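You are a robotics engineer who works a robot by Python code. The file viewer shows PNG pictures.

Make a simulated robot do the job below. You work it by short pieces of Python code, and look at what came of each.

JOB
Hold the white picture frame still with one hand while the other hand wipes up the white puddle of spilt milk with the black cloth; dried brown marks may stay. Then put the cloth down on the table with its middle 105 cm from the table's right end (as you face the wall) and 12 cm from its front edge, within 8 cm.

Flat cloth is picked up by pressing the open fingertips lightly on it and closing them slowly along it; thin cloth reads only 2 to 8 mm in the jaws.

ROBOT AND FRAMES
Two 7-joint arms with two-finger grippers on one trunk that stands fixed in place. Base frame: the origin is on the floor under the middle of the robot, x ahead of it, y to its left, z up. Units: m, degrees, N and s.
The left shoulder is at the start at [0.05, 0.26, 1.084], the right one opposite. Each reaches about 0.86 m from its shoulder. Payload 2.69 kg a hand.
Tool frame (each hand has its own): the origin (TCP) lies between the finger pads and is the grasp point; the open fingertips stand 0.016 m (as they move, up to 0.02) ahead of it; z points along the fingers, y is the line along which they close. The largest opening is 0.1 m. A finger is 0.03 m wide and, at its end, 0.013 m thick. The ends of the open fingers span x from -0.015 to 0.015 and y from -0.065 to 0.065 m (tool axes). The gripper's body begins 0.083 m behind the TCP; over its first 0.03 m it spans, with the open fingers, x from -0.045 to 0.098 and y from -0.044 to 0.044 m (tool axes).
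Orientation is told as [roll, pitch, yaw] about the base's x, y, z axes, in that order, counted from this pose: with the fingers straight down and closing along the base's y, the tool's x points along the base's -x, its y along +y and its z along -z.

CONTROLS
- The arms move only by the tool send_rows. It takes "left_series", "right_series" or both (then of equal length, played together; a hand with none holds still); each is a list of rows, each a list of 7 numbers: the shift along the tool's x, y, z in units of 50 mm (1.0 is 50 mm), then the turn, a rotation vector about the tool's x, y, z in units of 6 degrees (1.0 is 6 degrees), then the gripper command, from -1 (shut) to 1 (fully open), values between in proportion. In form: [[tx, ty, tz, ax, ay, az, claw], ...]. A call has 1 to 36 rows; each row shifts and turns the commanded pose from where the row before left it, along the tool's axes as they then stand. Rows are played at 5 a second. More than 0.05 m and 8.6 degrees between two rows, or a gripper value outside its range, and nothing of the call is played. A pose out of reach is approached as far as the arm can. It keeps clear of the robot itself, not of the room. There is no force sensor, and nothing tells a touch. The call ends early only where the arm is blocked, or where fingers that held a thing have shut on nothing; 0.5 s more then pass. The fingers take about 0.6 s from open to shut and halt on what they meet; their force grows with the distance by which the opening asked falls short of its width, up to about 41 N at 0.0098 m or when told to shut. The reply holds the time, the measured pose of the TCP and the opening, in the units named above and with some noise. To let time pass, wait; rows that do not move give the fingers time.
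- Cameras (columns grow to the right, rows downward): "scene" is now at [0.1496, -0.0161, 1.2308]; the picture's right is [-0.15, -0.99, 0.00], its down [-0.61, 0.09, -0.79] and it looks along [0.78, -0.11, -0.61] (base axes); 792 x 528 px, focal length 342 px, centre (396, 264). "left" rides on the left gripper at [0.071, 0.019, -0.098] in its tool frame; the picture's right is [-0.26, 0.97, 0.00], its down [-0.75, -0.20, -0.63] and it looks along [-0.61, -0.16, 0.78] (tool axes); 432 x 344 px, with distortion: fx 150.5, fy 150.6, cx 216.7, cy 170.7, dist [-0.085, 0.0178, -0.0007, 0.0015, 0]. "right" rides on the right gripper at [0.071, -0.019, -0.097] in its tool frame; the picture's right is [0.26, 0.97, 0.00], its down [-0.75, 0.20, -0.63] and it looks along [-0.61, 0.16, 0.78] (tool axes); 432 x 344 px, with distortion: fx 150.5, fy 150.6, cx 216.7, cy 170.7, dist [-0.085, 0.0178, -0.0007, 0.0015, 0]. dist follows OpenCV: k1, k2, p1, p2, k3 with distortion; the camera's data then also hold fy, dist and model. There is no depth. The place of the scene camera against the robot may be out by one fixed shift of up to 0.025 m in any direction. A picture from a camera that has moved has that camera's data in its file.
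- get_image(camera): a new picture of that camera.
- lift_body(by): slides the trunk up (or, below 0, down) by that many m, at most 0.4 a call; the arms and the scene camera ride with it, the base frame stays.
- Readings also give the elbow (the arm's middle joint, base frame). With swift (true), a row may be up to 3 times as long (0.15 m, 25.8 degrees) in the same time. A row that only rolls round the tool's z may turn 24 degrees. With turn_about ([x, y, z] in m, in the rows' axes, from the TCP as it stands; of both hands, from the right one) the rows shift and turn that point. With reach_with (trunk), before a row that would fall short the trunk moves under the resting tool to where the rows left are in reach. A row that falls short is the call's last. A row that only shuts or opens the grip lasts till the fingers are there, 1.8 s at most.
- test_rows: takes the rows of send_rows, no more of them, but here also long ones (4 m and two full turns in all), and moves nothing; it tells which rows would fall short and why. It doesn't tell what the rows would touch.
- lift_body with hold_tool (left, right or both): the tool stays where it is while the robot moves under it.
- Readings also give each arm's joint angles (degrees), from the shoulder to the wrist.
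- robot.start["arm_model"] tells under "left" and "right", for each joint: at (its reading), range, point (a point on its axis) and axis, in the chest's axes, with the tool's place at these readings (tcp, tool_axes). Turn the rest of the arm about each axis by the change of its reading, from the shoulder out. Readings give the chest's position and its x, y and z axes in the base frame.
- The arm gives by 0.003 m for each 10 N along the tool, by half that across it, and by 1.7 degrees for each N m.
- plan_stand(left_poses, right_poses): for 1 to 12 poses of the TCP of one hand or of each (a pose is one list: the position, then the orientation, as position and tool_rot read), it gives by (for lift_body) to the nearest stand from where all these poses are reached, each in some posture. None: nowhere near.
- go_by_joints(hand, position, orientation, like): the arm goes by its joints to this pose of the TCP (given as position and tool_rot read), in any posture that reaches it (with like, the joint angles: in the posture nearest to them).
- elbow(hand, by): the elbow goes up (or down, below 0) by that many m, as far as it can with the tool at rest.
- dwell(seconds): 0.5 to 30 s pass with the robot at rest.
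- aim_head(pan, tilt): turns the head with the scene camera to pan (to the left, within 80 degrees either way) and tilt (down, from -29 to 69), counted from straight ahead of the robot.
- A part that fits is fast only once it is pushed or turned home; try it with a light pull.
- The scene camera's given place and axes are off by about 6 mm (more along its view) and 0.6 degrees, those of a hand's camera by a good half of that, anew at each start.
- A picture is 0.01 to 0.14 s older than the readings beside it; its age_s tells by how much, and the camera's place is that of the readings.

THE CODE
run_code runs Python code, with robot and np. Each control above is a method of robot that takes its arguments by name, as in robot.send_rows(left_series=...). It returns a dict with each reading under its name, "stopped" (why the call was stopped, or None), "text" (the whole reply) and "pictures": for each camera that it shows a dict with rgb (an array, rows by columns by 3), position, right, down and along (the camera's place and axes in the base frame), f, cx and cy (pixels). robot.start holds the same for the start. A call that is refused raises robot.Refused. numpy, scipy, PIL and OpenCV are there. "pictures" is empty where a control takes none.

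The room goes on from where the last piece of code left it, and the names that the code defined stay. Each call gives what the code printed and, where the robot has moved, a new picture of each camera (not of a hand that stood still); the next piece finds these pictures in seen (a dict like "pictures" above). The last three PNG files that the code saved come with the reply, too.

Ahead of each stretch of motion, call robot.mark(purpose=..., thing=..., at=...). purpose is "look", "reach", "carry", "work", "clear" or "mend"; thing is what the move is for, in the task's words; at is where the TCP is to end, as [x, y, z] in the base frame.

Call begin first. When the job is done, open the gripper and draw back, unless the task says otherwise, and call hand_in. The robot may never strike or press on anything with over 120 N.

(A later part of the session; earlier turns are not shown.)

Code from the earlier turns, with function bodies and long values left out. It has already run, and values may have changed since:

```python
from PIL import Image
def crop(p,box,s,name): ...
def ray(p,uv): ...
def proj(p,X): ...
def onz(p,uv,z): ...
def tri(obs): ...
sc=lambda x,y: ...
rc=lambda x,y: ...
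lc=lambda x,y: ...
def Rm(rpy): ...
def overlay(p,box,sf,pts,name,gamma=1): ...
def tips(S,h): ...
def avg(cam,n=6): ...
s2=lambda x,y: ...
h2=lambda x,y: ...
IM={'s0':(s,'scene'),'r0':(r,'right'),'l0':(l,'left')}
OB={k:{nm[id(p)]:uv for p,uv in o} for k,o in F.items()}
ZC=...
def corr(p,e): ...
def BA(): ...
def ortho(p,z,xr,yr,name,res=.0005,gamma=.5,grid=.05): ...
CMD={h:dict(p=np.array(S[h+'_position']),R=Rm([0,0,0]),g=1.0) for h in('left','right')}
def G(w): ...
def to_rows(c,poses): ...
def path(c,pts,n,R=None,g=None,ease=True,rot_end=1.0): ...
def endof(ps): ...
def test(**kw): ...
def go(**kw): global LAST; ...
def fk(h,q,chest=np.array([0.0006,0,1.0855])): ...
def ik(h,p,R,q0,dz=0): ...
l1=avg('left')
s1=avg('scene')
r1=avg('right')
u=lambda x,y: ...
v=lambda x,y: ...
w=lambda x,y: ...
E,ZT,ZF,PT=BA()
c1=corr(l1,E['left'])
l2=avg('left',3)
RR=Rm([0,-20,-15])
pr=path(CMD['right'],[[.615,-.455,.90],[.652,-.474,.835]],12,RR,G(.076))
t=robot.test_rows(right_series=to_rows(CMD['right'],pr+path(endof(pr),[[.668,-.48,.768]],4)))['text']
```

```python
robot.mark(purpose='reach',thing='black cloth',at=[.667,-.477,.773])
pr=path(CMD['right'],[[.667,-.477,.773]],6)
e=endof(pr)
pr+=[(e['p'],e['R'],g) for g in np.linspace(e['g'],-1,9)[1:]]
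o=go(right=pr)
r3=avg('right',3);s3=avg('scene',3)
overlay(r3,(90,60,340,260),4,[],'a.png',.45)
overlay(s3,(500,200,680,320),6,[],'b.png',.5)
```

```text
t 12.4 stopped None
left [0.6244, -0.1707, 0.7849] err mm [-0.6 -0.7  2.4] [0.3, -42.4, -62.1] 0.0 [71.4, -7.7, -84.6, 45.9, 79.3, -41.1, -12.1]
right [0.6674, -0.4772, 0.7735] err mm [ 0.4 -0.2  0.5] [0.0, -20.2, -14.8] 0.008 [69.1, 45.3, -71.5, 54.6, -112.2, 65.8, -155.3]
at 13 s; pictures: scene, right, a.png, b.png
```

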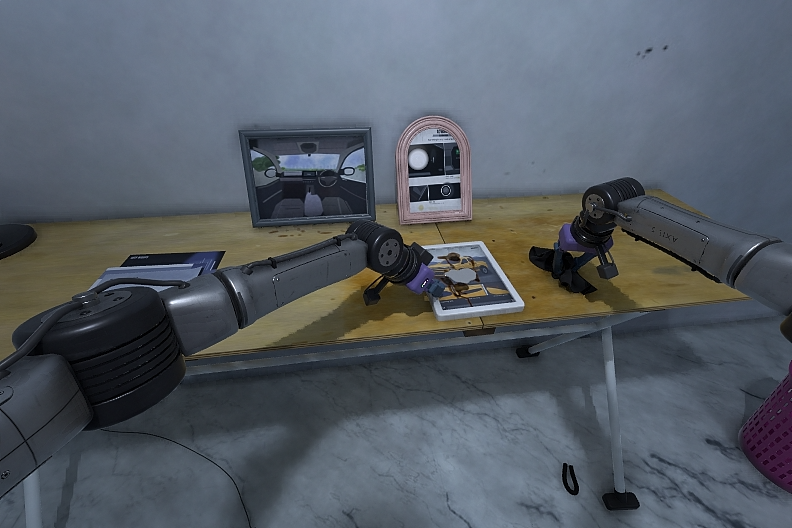

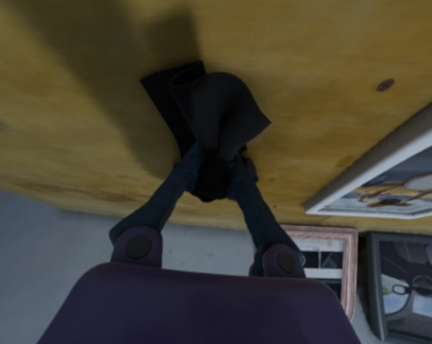

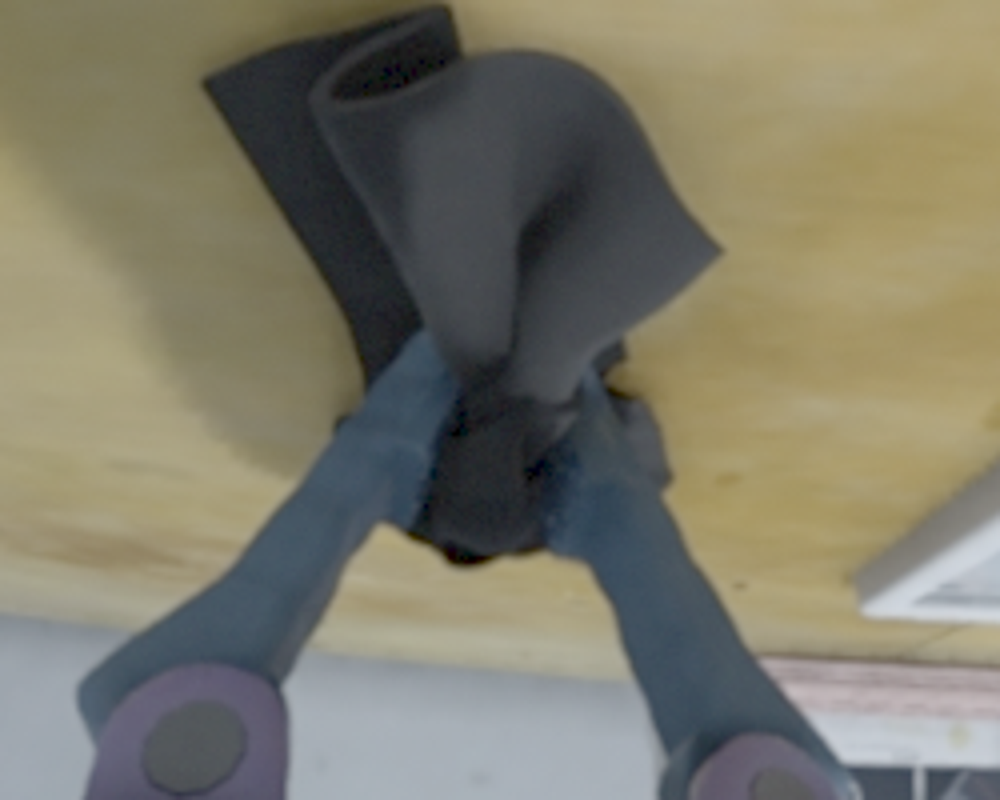

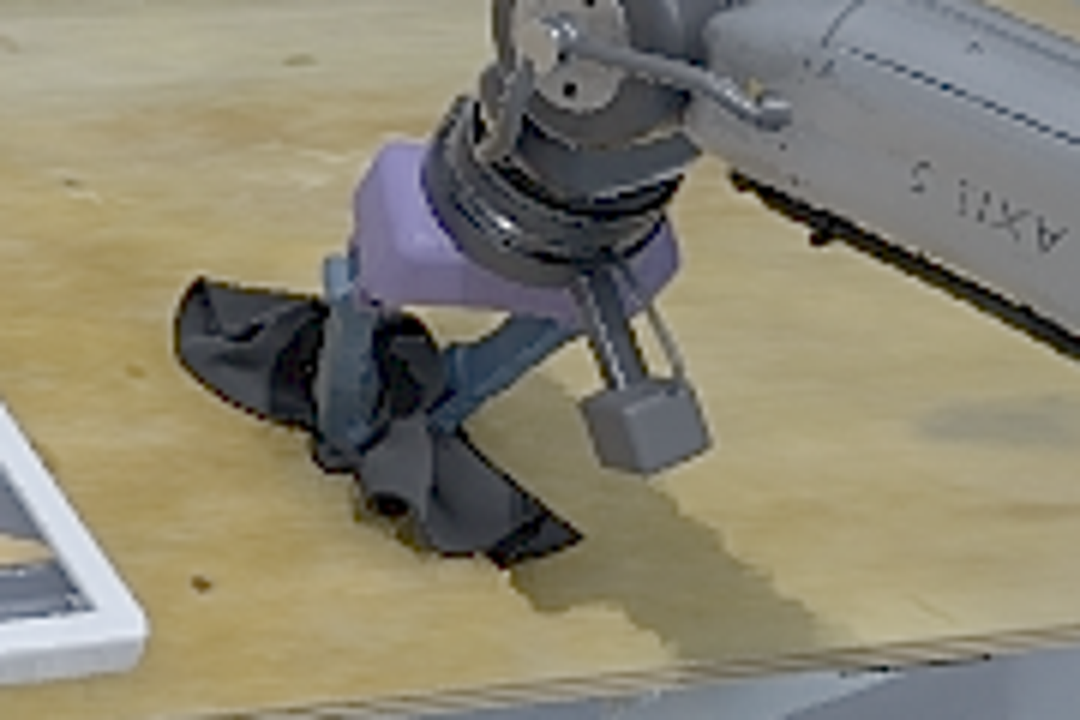

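```python
RW=Rm([3,-20,2])
pr=path(CMD['right'],[[.668,-.465,.85],[.674,-.39,.875],[.678,-.30,.86]],14,RW)
q=path(endof(pr),[[.678,-.295,.784]],3);q+=path(endof(q),[[.678,-.213,.784]],3);q+=path(endof(q),[[.655,-.215,.784]],1);q+=path(endof(q),[[.71,-.3,.784]],3)
t=robot.test_rows(right_series=to_rows(CMD['right'],pr+q))['text'];print(t)
if 'short' not in t:
    robot.mark(purpose='carry',thing='black cloth',at=[.678,-.297,.785])
    o=go(right=pr)
    overlay(avg('right',3),(90,40,380,260),4,[],'a.png',.5)
    overlay(avg('scene',3),(390,180,600,330),6,[],'b.png',.5)
    overlay(avg('left',3),(100,100,360,280),4,[],'c.png',.5)
```

```text
every row is in reach
t 19.8 stopped None
left [0.6244, -0.1707, 0.7849] err mm [-0.6 -0.7  2.4] [0.4, -42.3, -62.1] 0.0 [71.4, -7.7, -84.6, 46.0, 79.3, -41.1, -12.0]
right [0.678, -0.3011, 0.8585] err mm [ 0.  -1.1 -1.5] [3.2, -20.2, 1.9] 0.0076 [76.4, 37.8, -71.4, 68.1, -109.7, 75.7, -154.0]
at 20 s; pictures: scene, right, a.png, b.png, c.png
```

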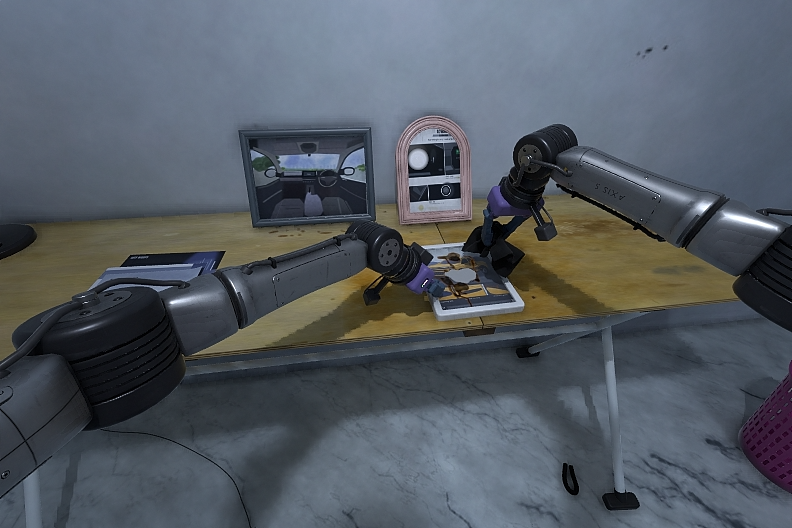

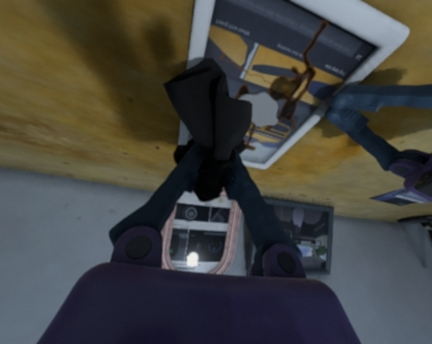

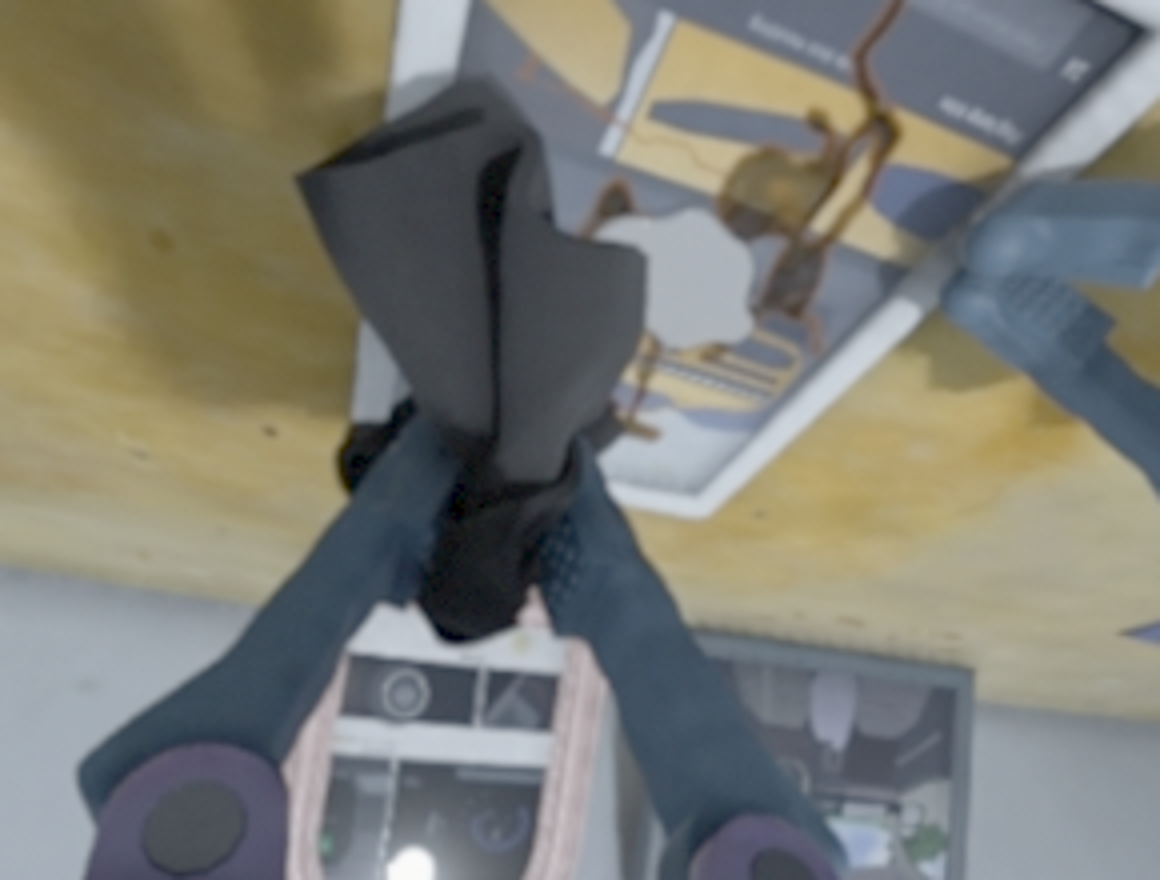

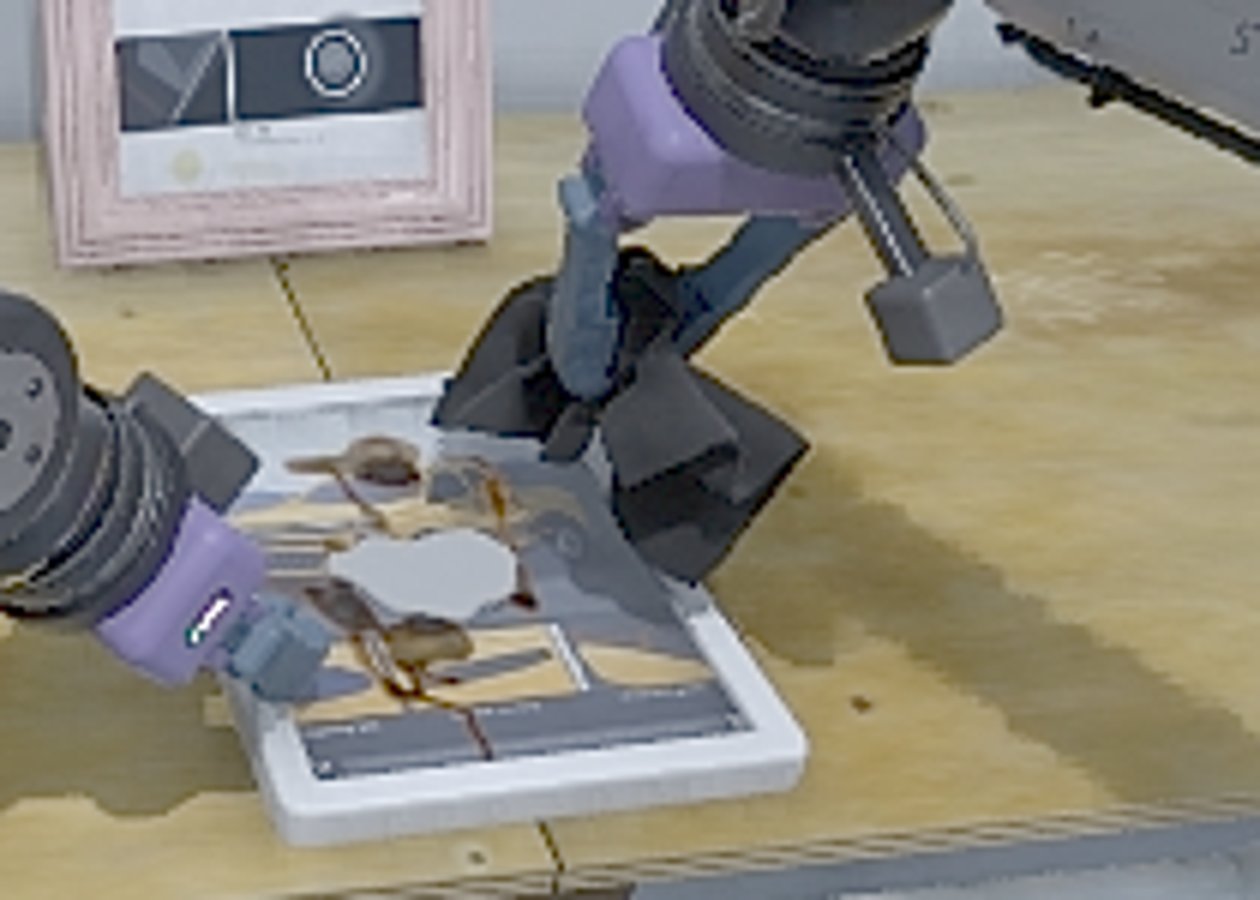

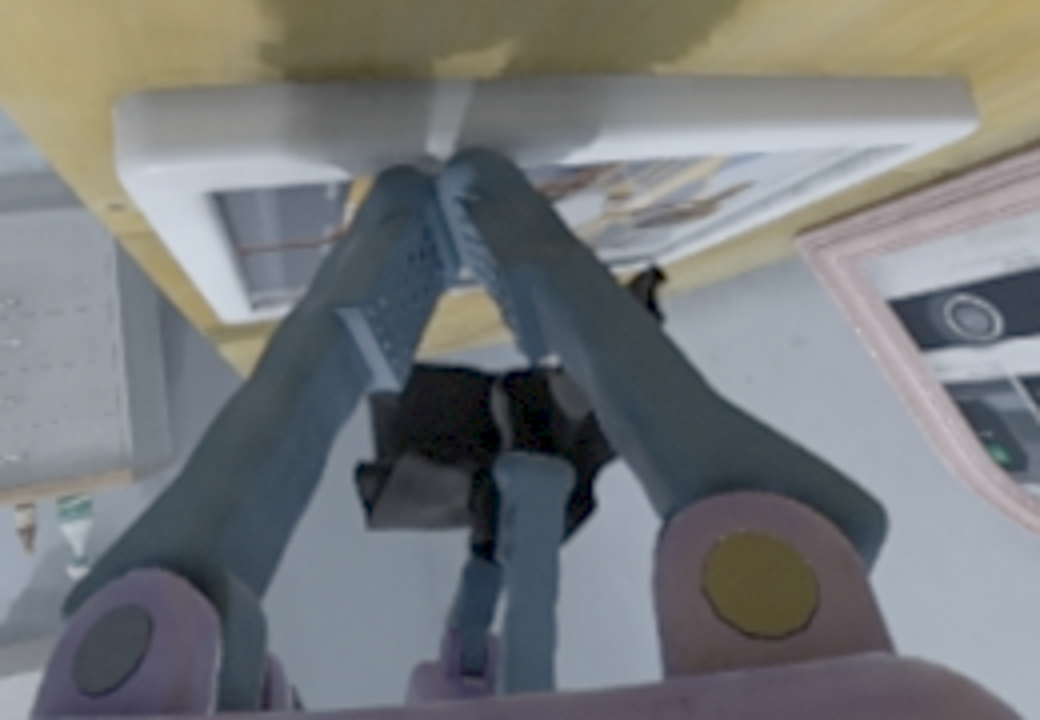

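```python
robot.mark(purpose='work',thing='white puddle of spilt milk',at=[.678,-.291,.788])
o=go(right=path(CMD['right'],[[.678,-.291,.788]],7))
def look():
    overlay(robot.get_image(camera='right')['pictures']['right'],(70,20,432,260),3.5,[],'a.png',.55)
    overlay(robot.get_image(camera='scene')['pictures']['scene'],(390,190,580,330),6,[],'b.png',.55)
    overlay(robot.get_image(camera='left')['pictures']['left'],(100,100,360,280),4,[],'c.png',.55)
look()
```

```text
t 22.2 stopped None
left [0.6244, -0.1707, 0.7849] err mm [-0.6 -0.7  2.4] [0.3, -42.3, -62.0] 0.0 [71.4, -7.7, -84.6, 45.9, 79.3, -41.1, -12.1]
right [0.6762, -0.2933, 0.7886] err mm [-1.8 -2.3  0.6] [3.2, -20.2, 1.8] 0.0076 [70.7, 36.0, -73.5, 65.7, -112.3, 68.4, -153.4]
at 22 s; pictures: scene, right, a.png, b.png, c.png
```

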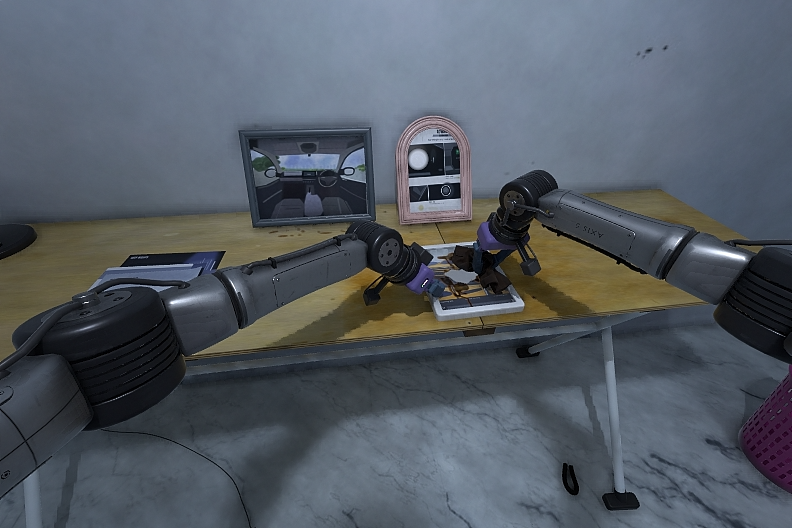

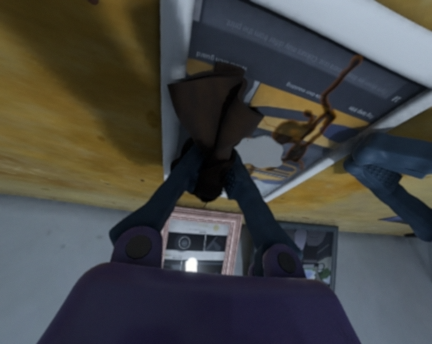

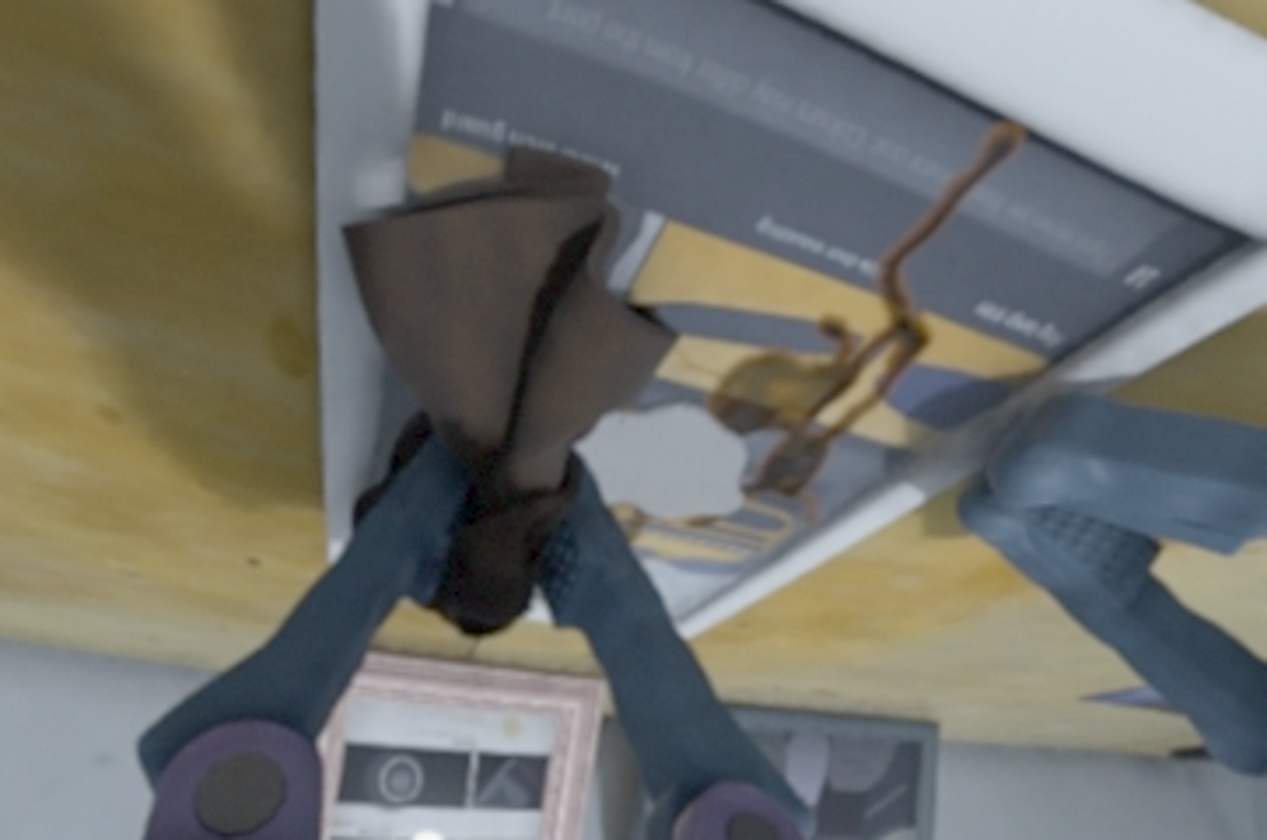

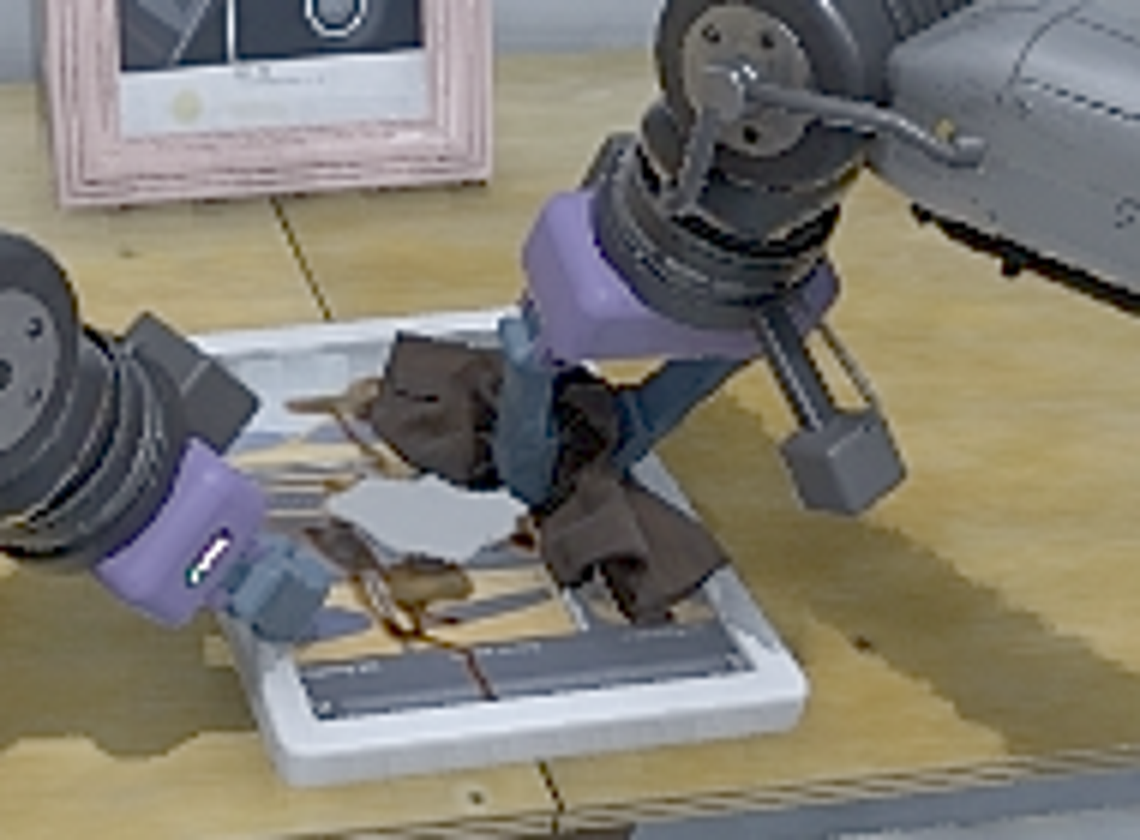

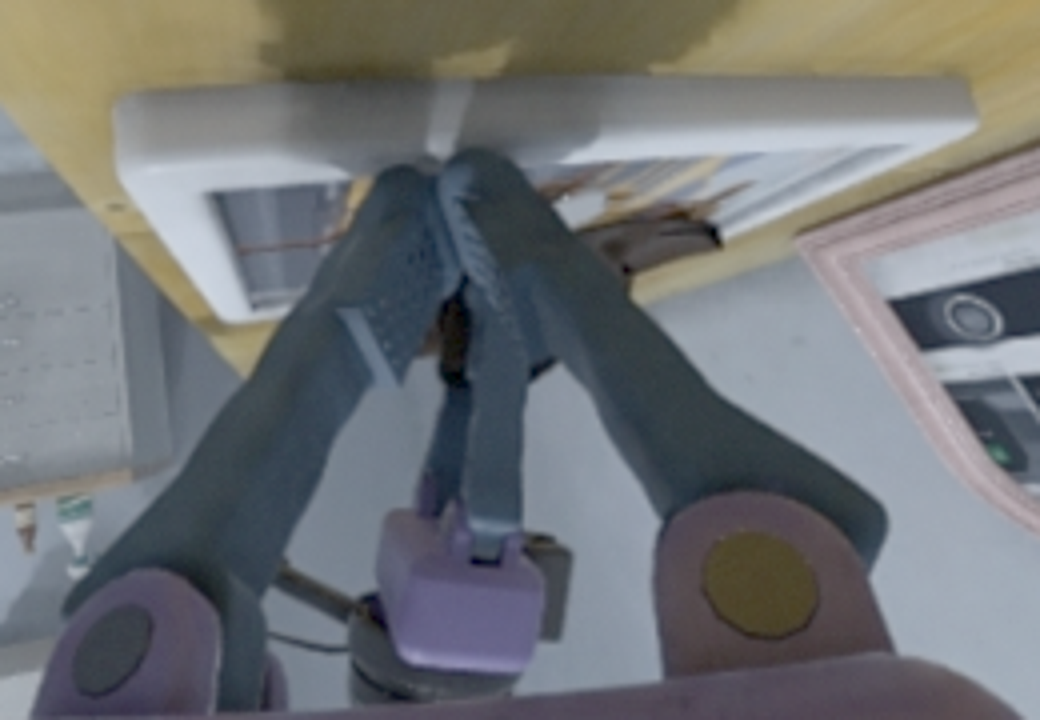

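```python
robot.mark(purpose='work',thing='white puddle of spilt milk',at=[.695,-.293,.786])
z=.786
o=go(right=path(CMD['right'],[[.672,-.275,z],[.668,-.24,z],[.672,-.217,z],[.686,-.212,z],[.698,-.222,z],[.699,-.26,z],[.695,-.293,z]],26))
look()
```

```text
t 27.7 stopped None
left [0.6244, -0.1707, 0.7849] err mm [-0.6 -0.7  2.4] [0.4, -42.3, -62.1] 0.0 [71.4, -7.7, -84.5, 45.9, 79.2, -41.1, -12.1]
right [0.6936, -0.293, 0.786] err mm [-1.4 -0.   0. ] [3.0, -20.1, 2.0] 0.0076 [72.0, 32.5, -74.0, 58.5, -111.2, 67.6, -157.1]
at 29 s; pictures: scene, right, a.png, b.png, c.png
```

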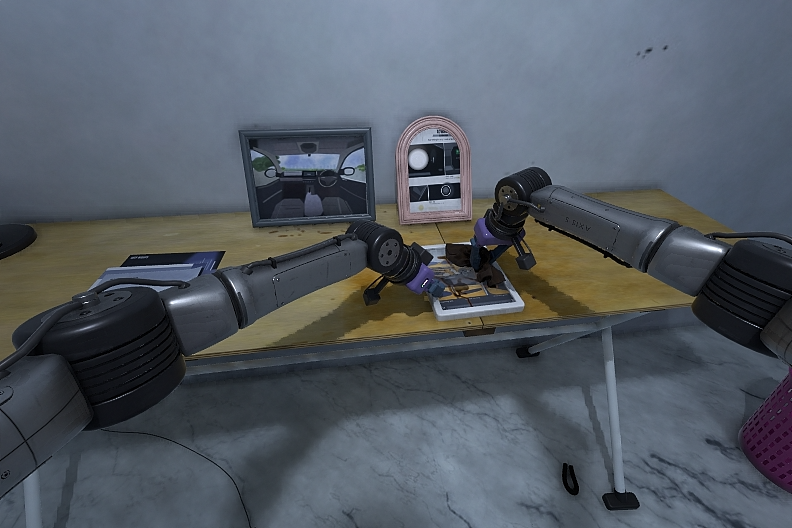

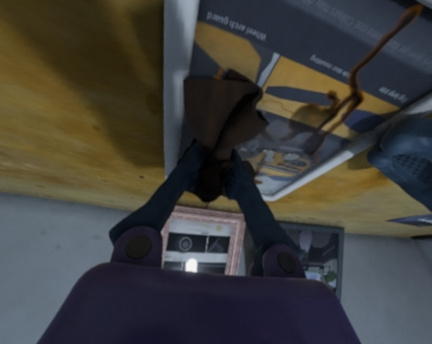

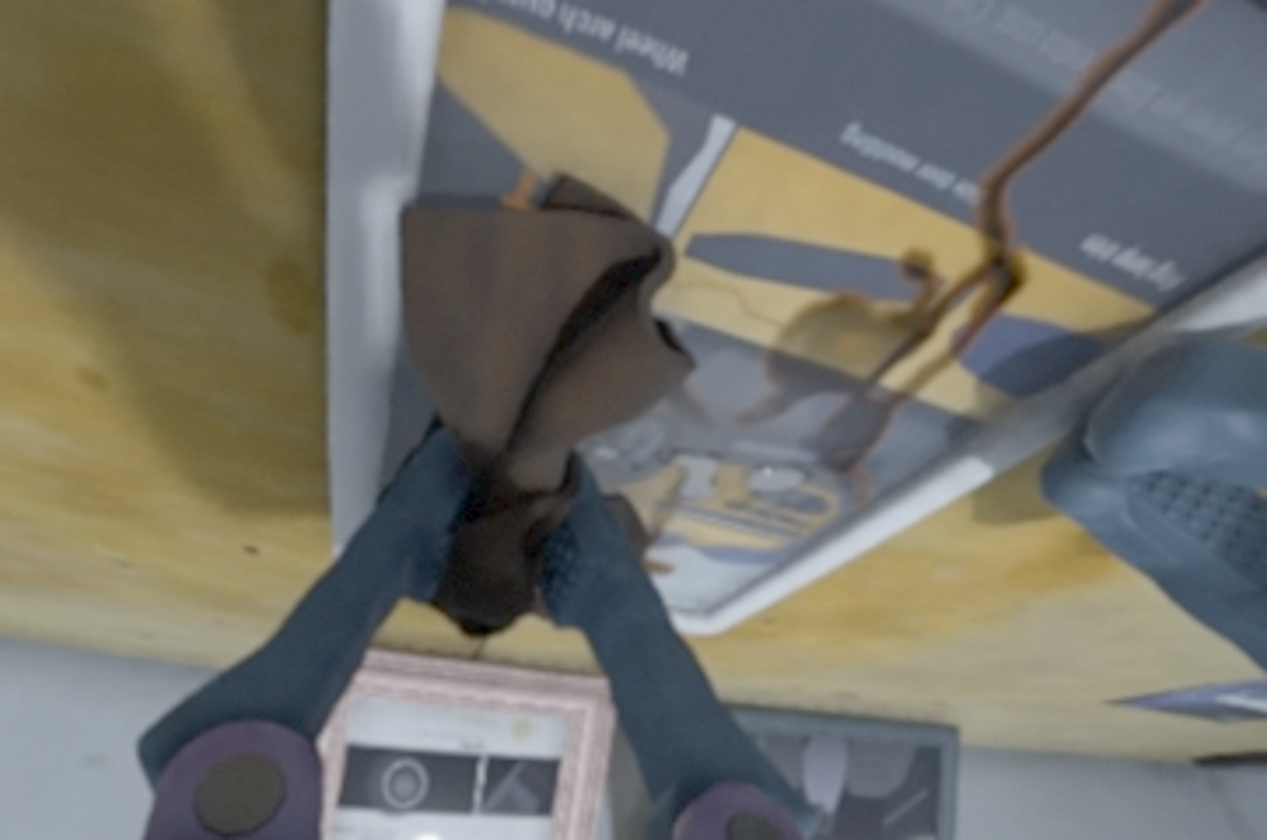

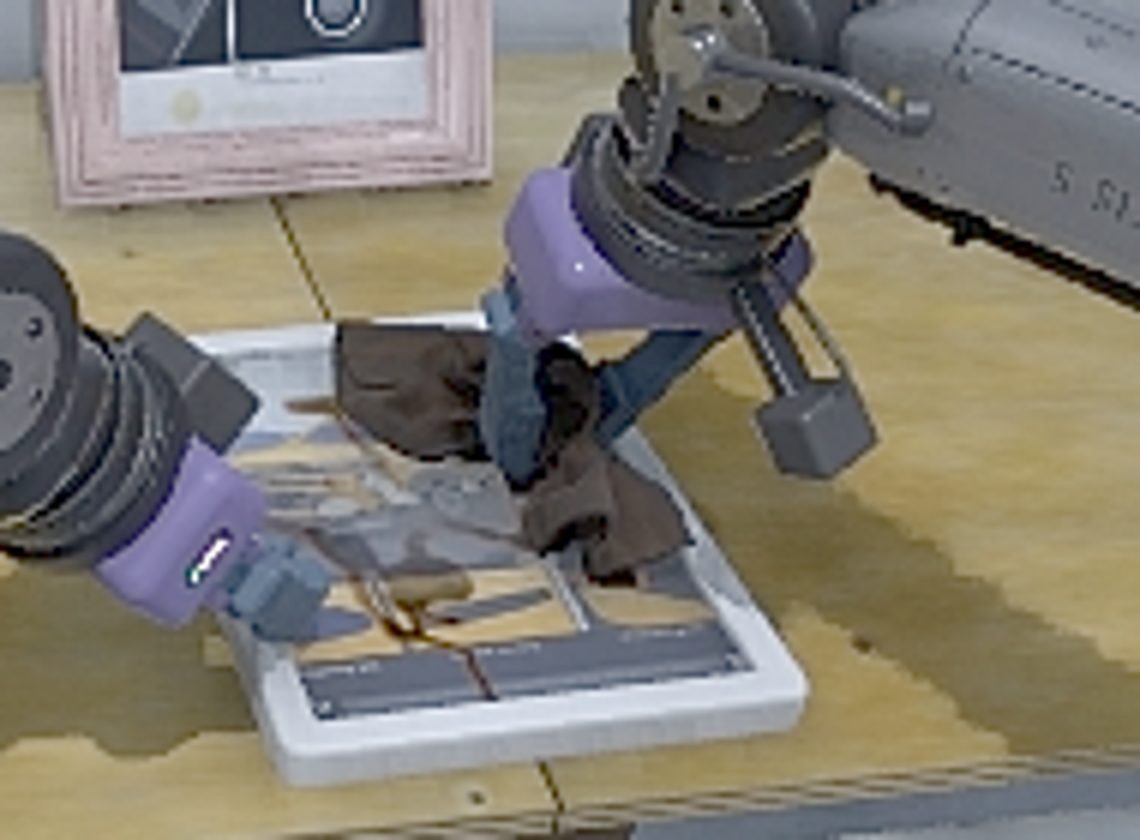

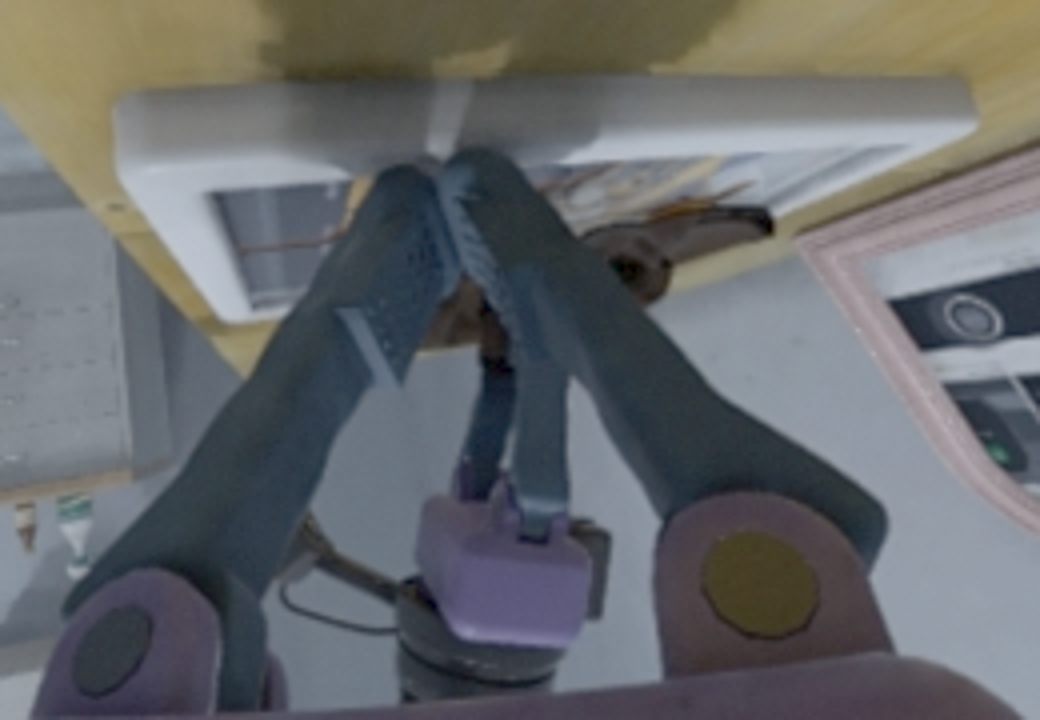

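```python
def maps(extra=None):
    a=corr(avg('scene',4),E['scene']);b=corr(avg('right',4),E['right'])
    kw=dict(z=.7625,xr=(.56,.81),yr=(-.35,-.15),name=None,res=.0004,gamma=.8)
    ims=[ortho(corr(s1,E['scene']),**kw),ortho(a,**kw),ortho(b,**kw)]
    Image.fromarray(np.concatenate([np.array(i) for i in ims],1)).save('m.png');return a,b
_=maps()
```

```text
at 32 s; pictures: m.png
```

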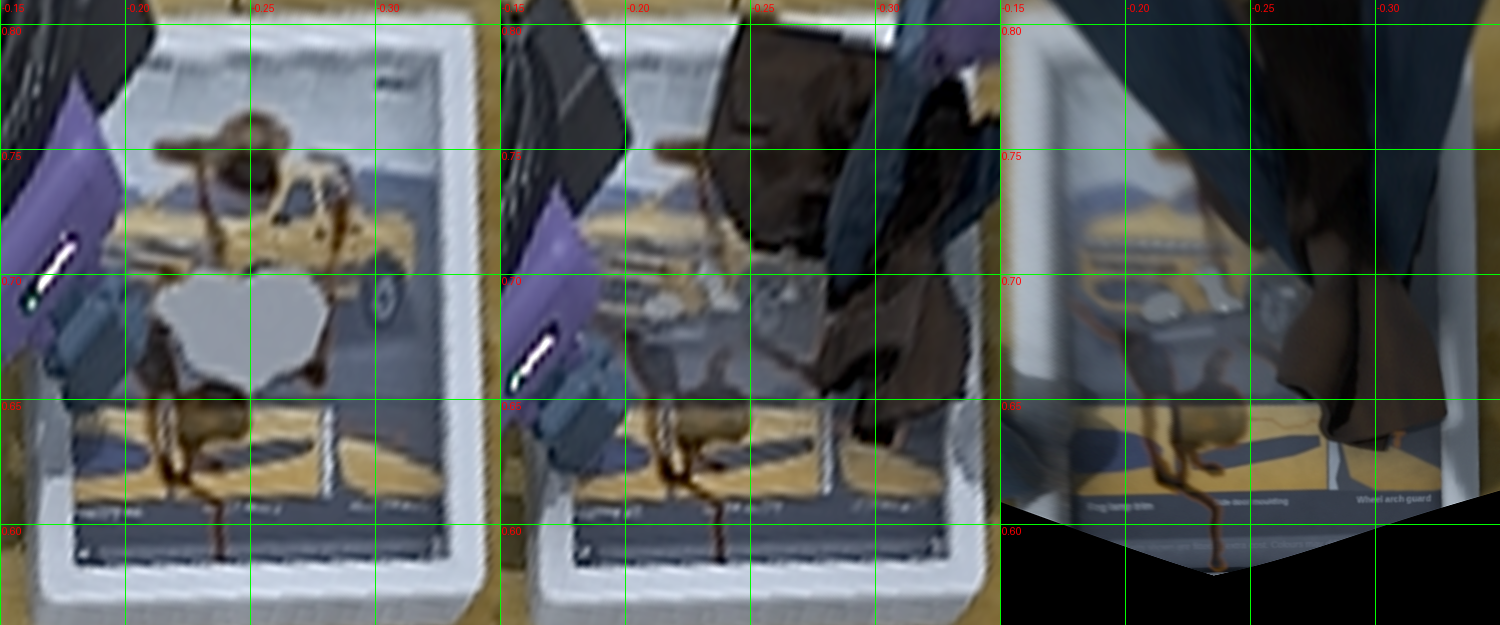

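```python
robot.mark(purpose='work',thing='white puddle of spilt milk',at=[.655,-.296,.784])
z=.7835
o=go(right=path(CMD['right'],[[.712,-.275,z],[.716,-.24,z],[.712,-.213,z],[.69,-.207,z],[.666,-.212,z],[.654,-.222,z],[.652,-.26,z],[.655,-.296,z]],30))
look();_=maps()
```

```text
t 38.3 stopped None
left [0.6244, -0.1707, 0.7849] err mm [-0.6 -0.7  2.4] [0.3, -42.3, -62.1] 0.0 [71.3, -7.8, -84.5, 45.7, 79.2, -41.0, -12.2]
right [0.6539, -0.2942, 0.7847] err mm [-1.1  1.8  1.2] [2.8, -20.1, 2.1] 0.0076 [69.2, 39.6, -73.8, 72.3, -113.3, 68.7, -150.2]
at 40 s; pictures: scene, right, b.png, c.png, m.png
```

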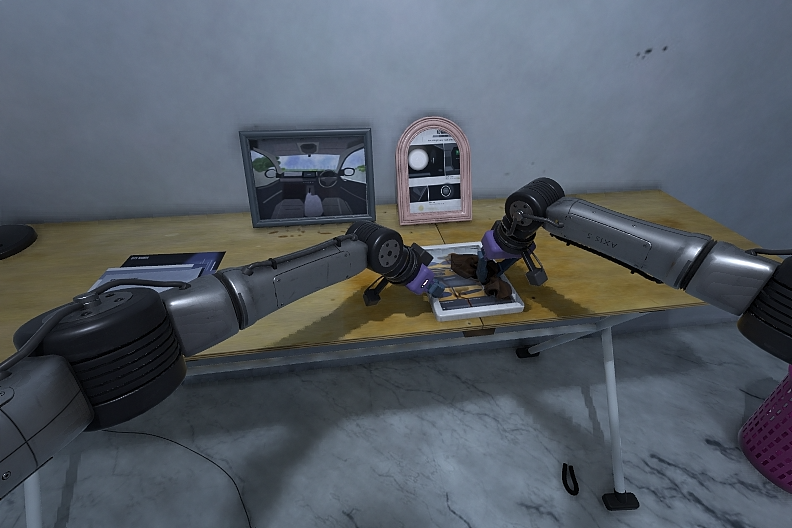

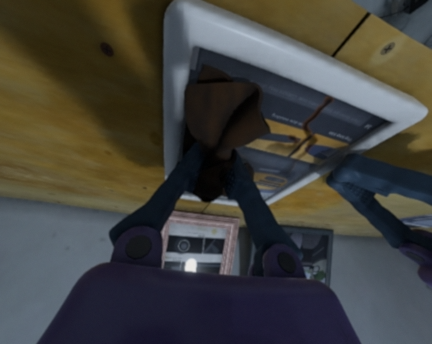

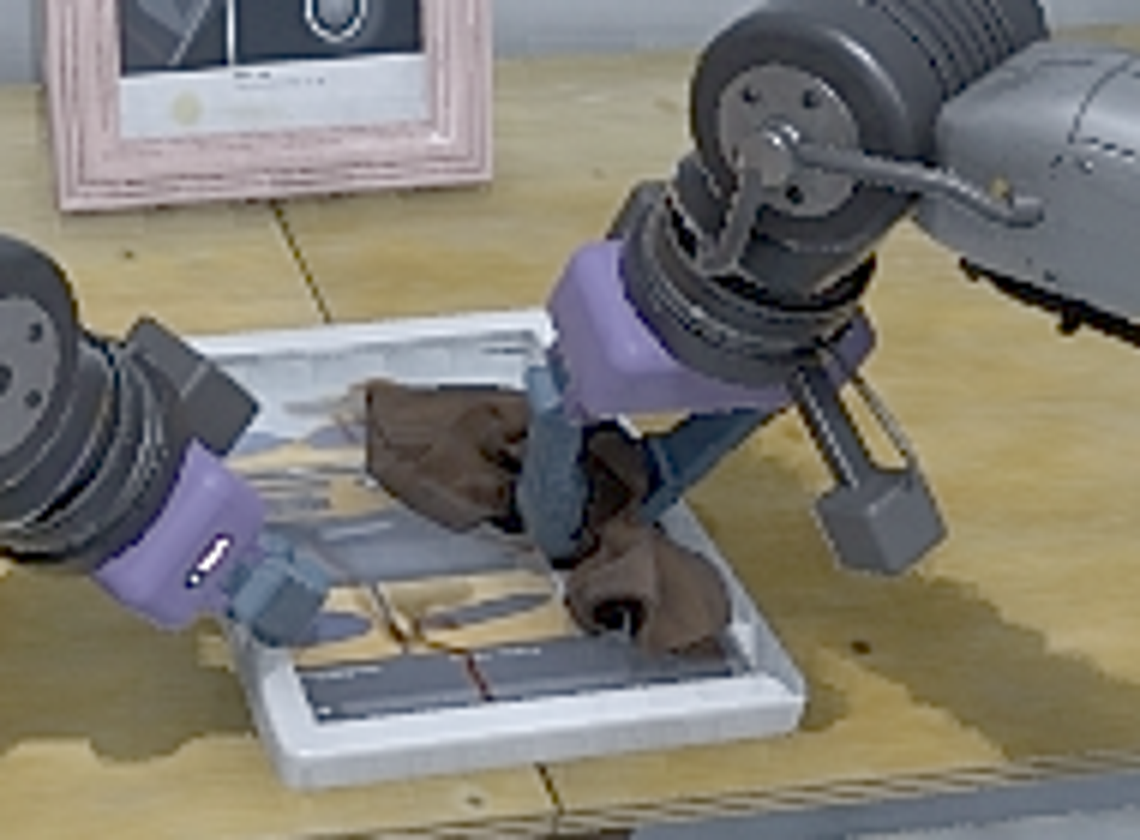

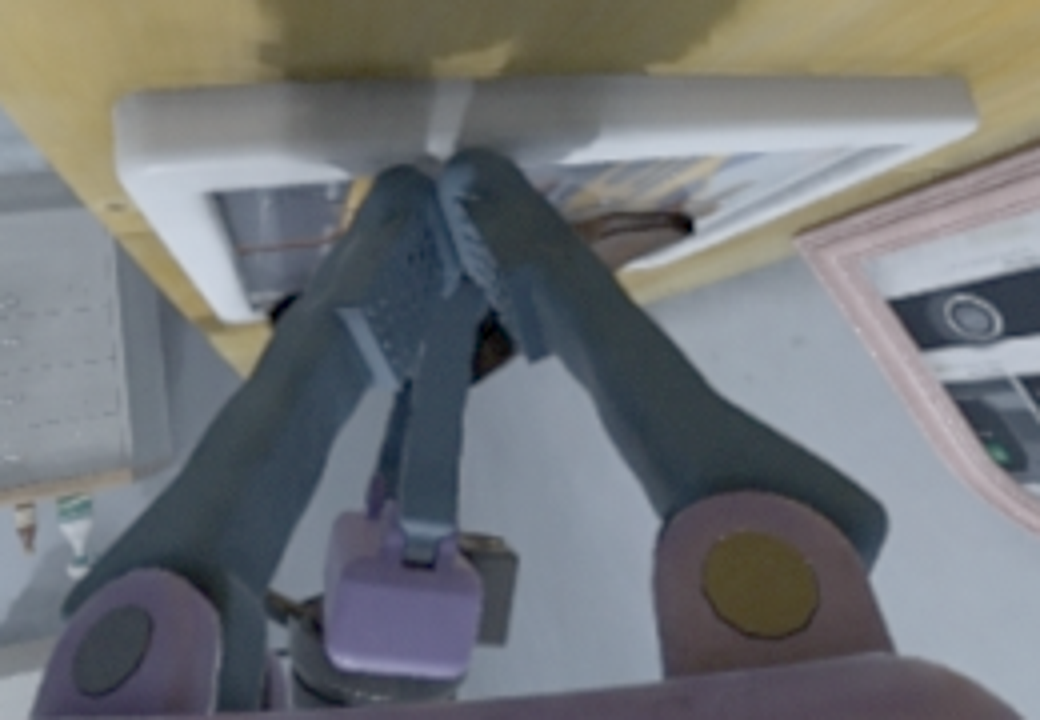

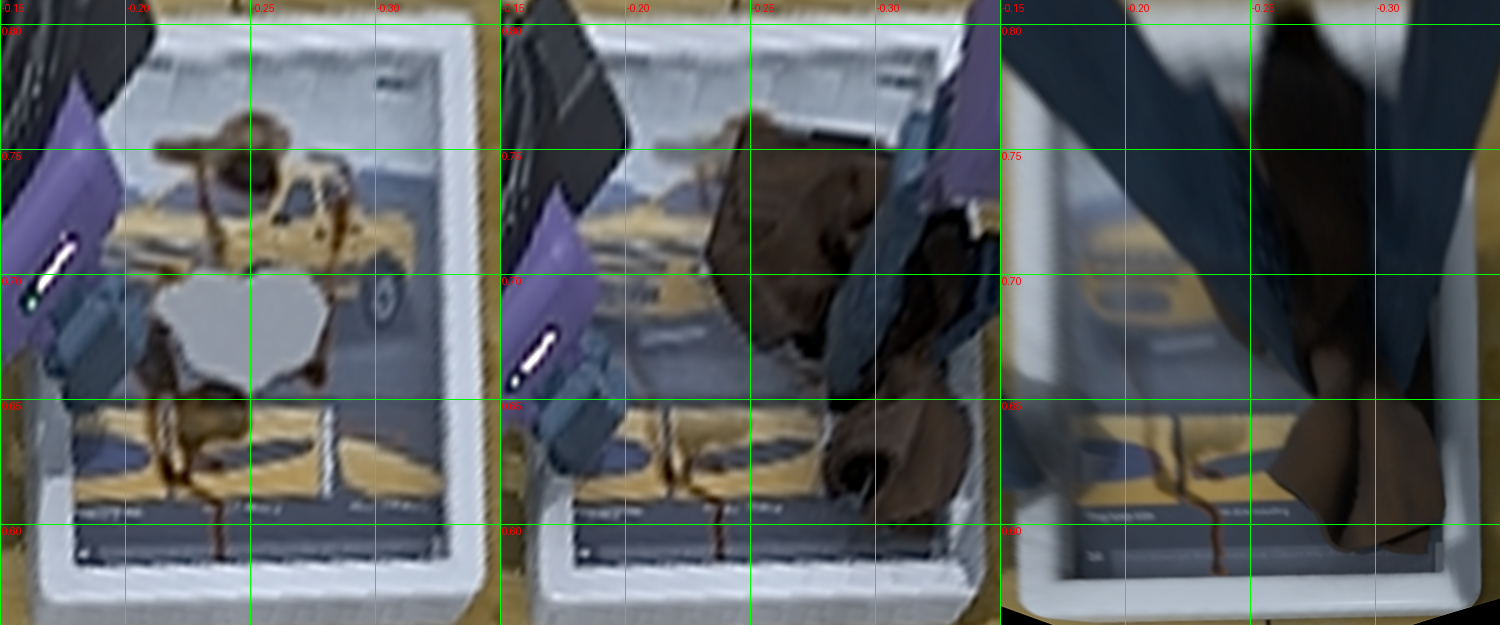

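```python
robot.mark(purpose='work',thing='white puddle of spilt milk',at=[.722,-.298,.784])
z=.783
o=go(right=path(CMD['right'],[[.670,-.29,z],[.674,-.26,z],[.672,-.225,z],[.676,-.208,z],[.688,-.216,z],[.690,-.25,z],[.692,-.285,z],[.704,-.297,z],[.722,-.298,z]],32))
a,b=maps()
overlay(b,(120,20,400,220),4.5,[],'a.png',.6)
overlay(a,(410,230,540,325),9,[],'b.png',.7)
```

```text
t 46.4 stopped None
left [0.6244, -0.1707, 0.7849] err mm [-0.6 -0.7  2.4] [0.3, -42.3, -62.1] 0.0 [71.3, -7.8, -84.5, 45.7, 79.2, -41.0, -12.3]
right [0.7195, -0.2976, 0.7862] err mm [-2.5  0.4  3.2] [2.9, -20.0, 2.0] 0.0076 [73.4, 26.7, -73.6, 46.4, -109.6, 66.1, -163.7]
at 47 s; pictures: scene, right, m.png, a.png, b.png
```

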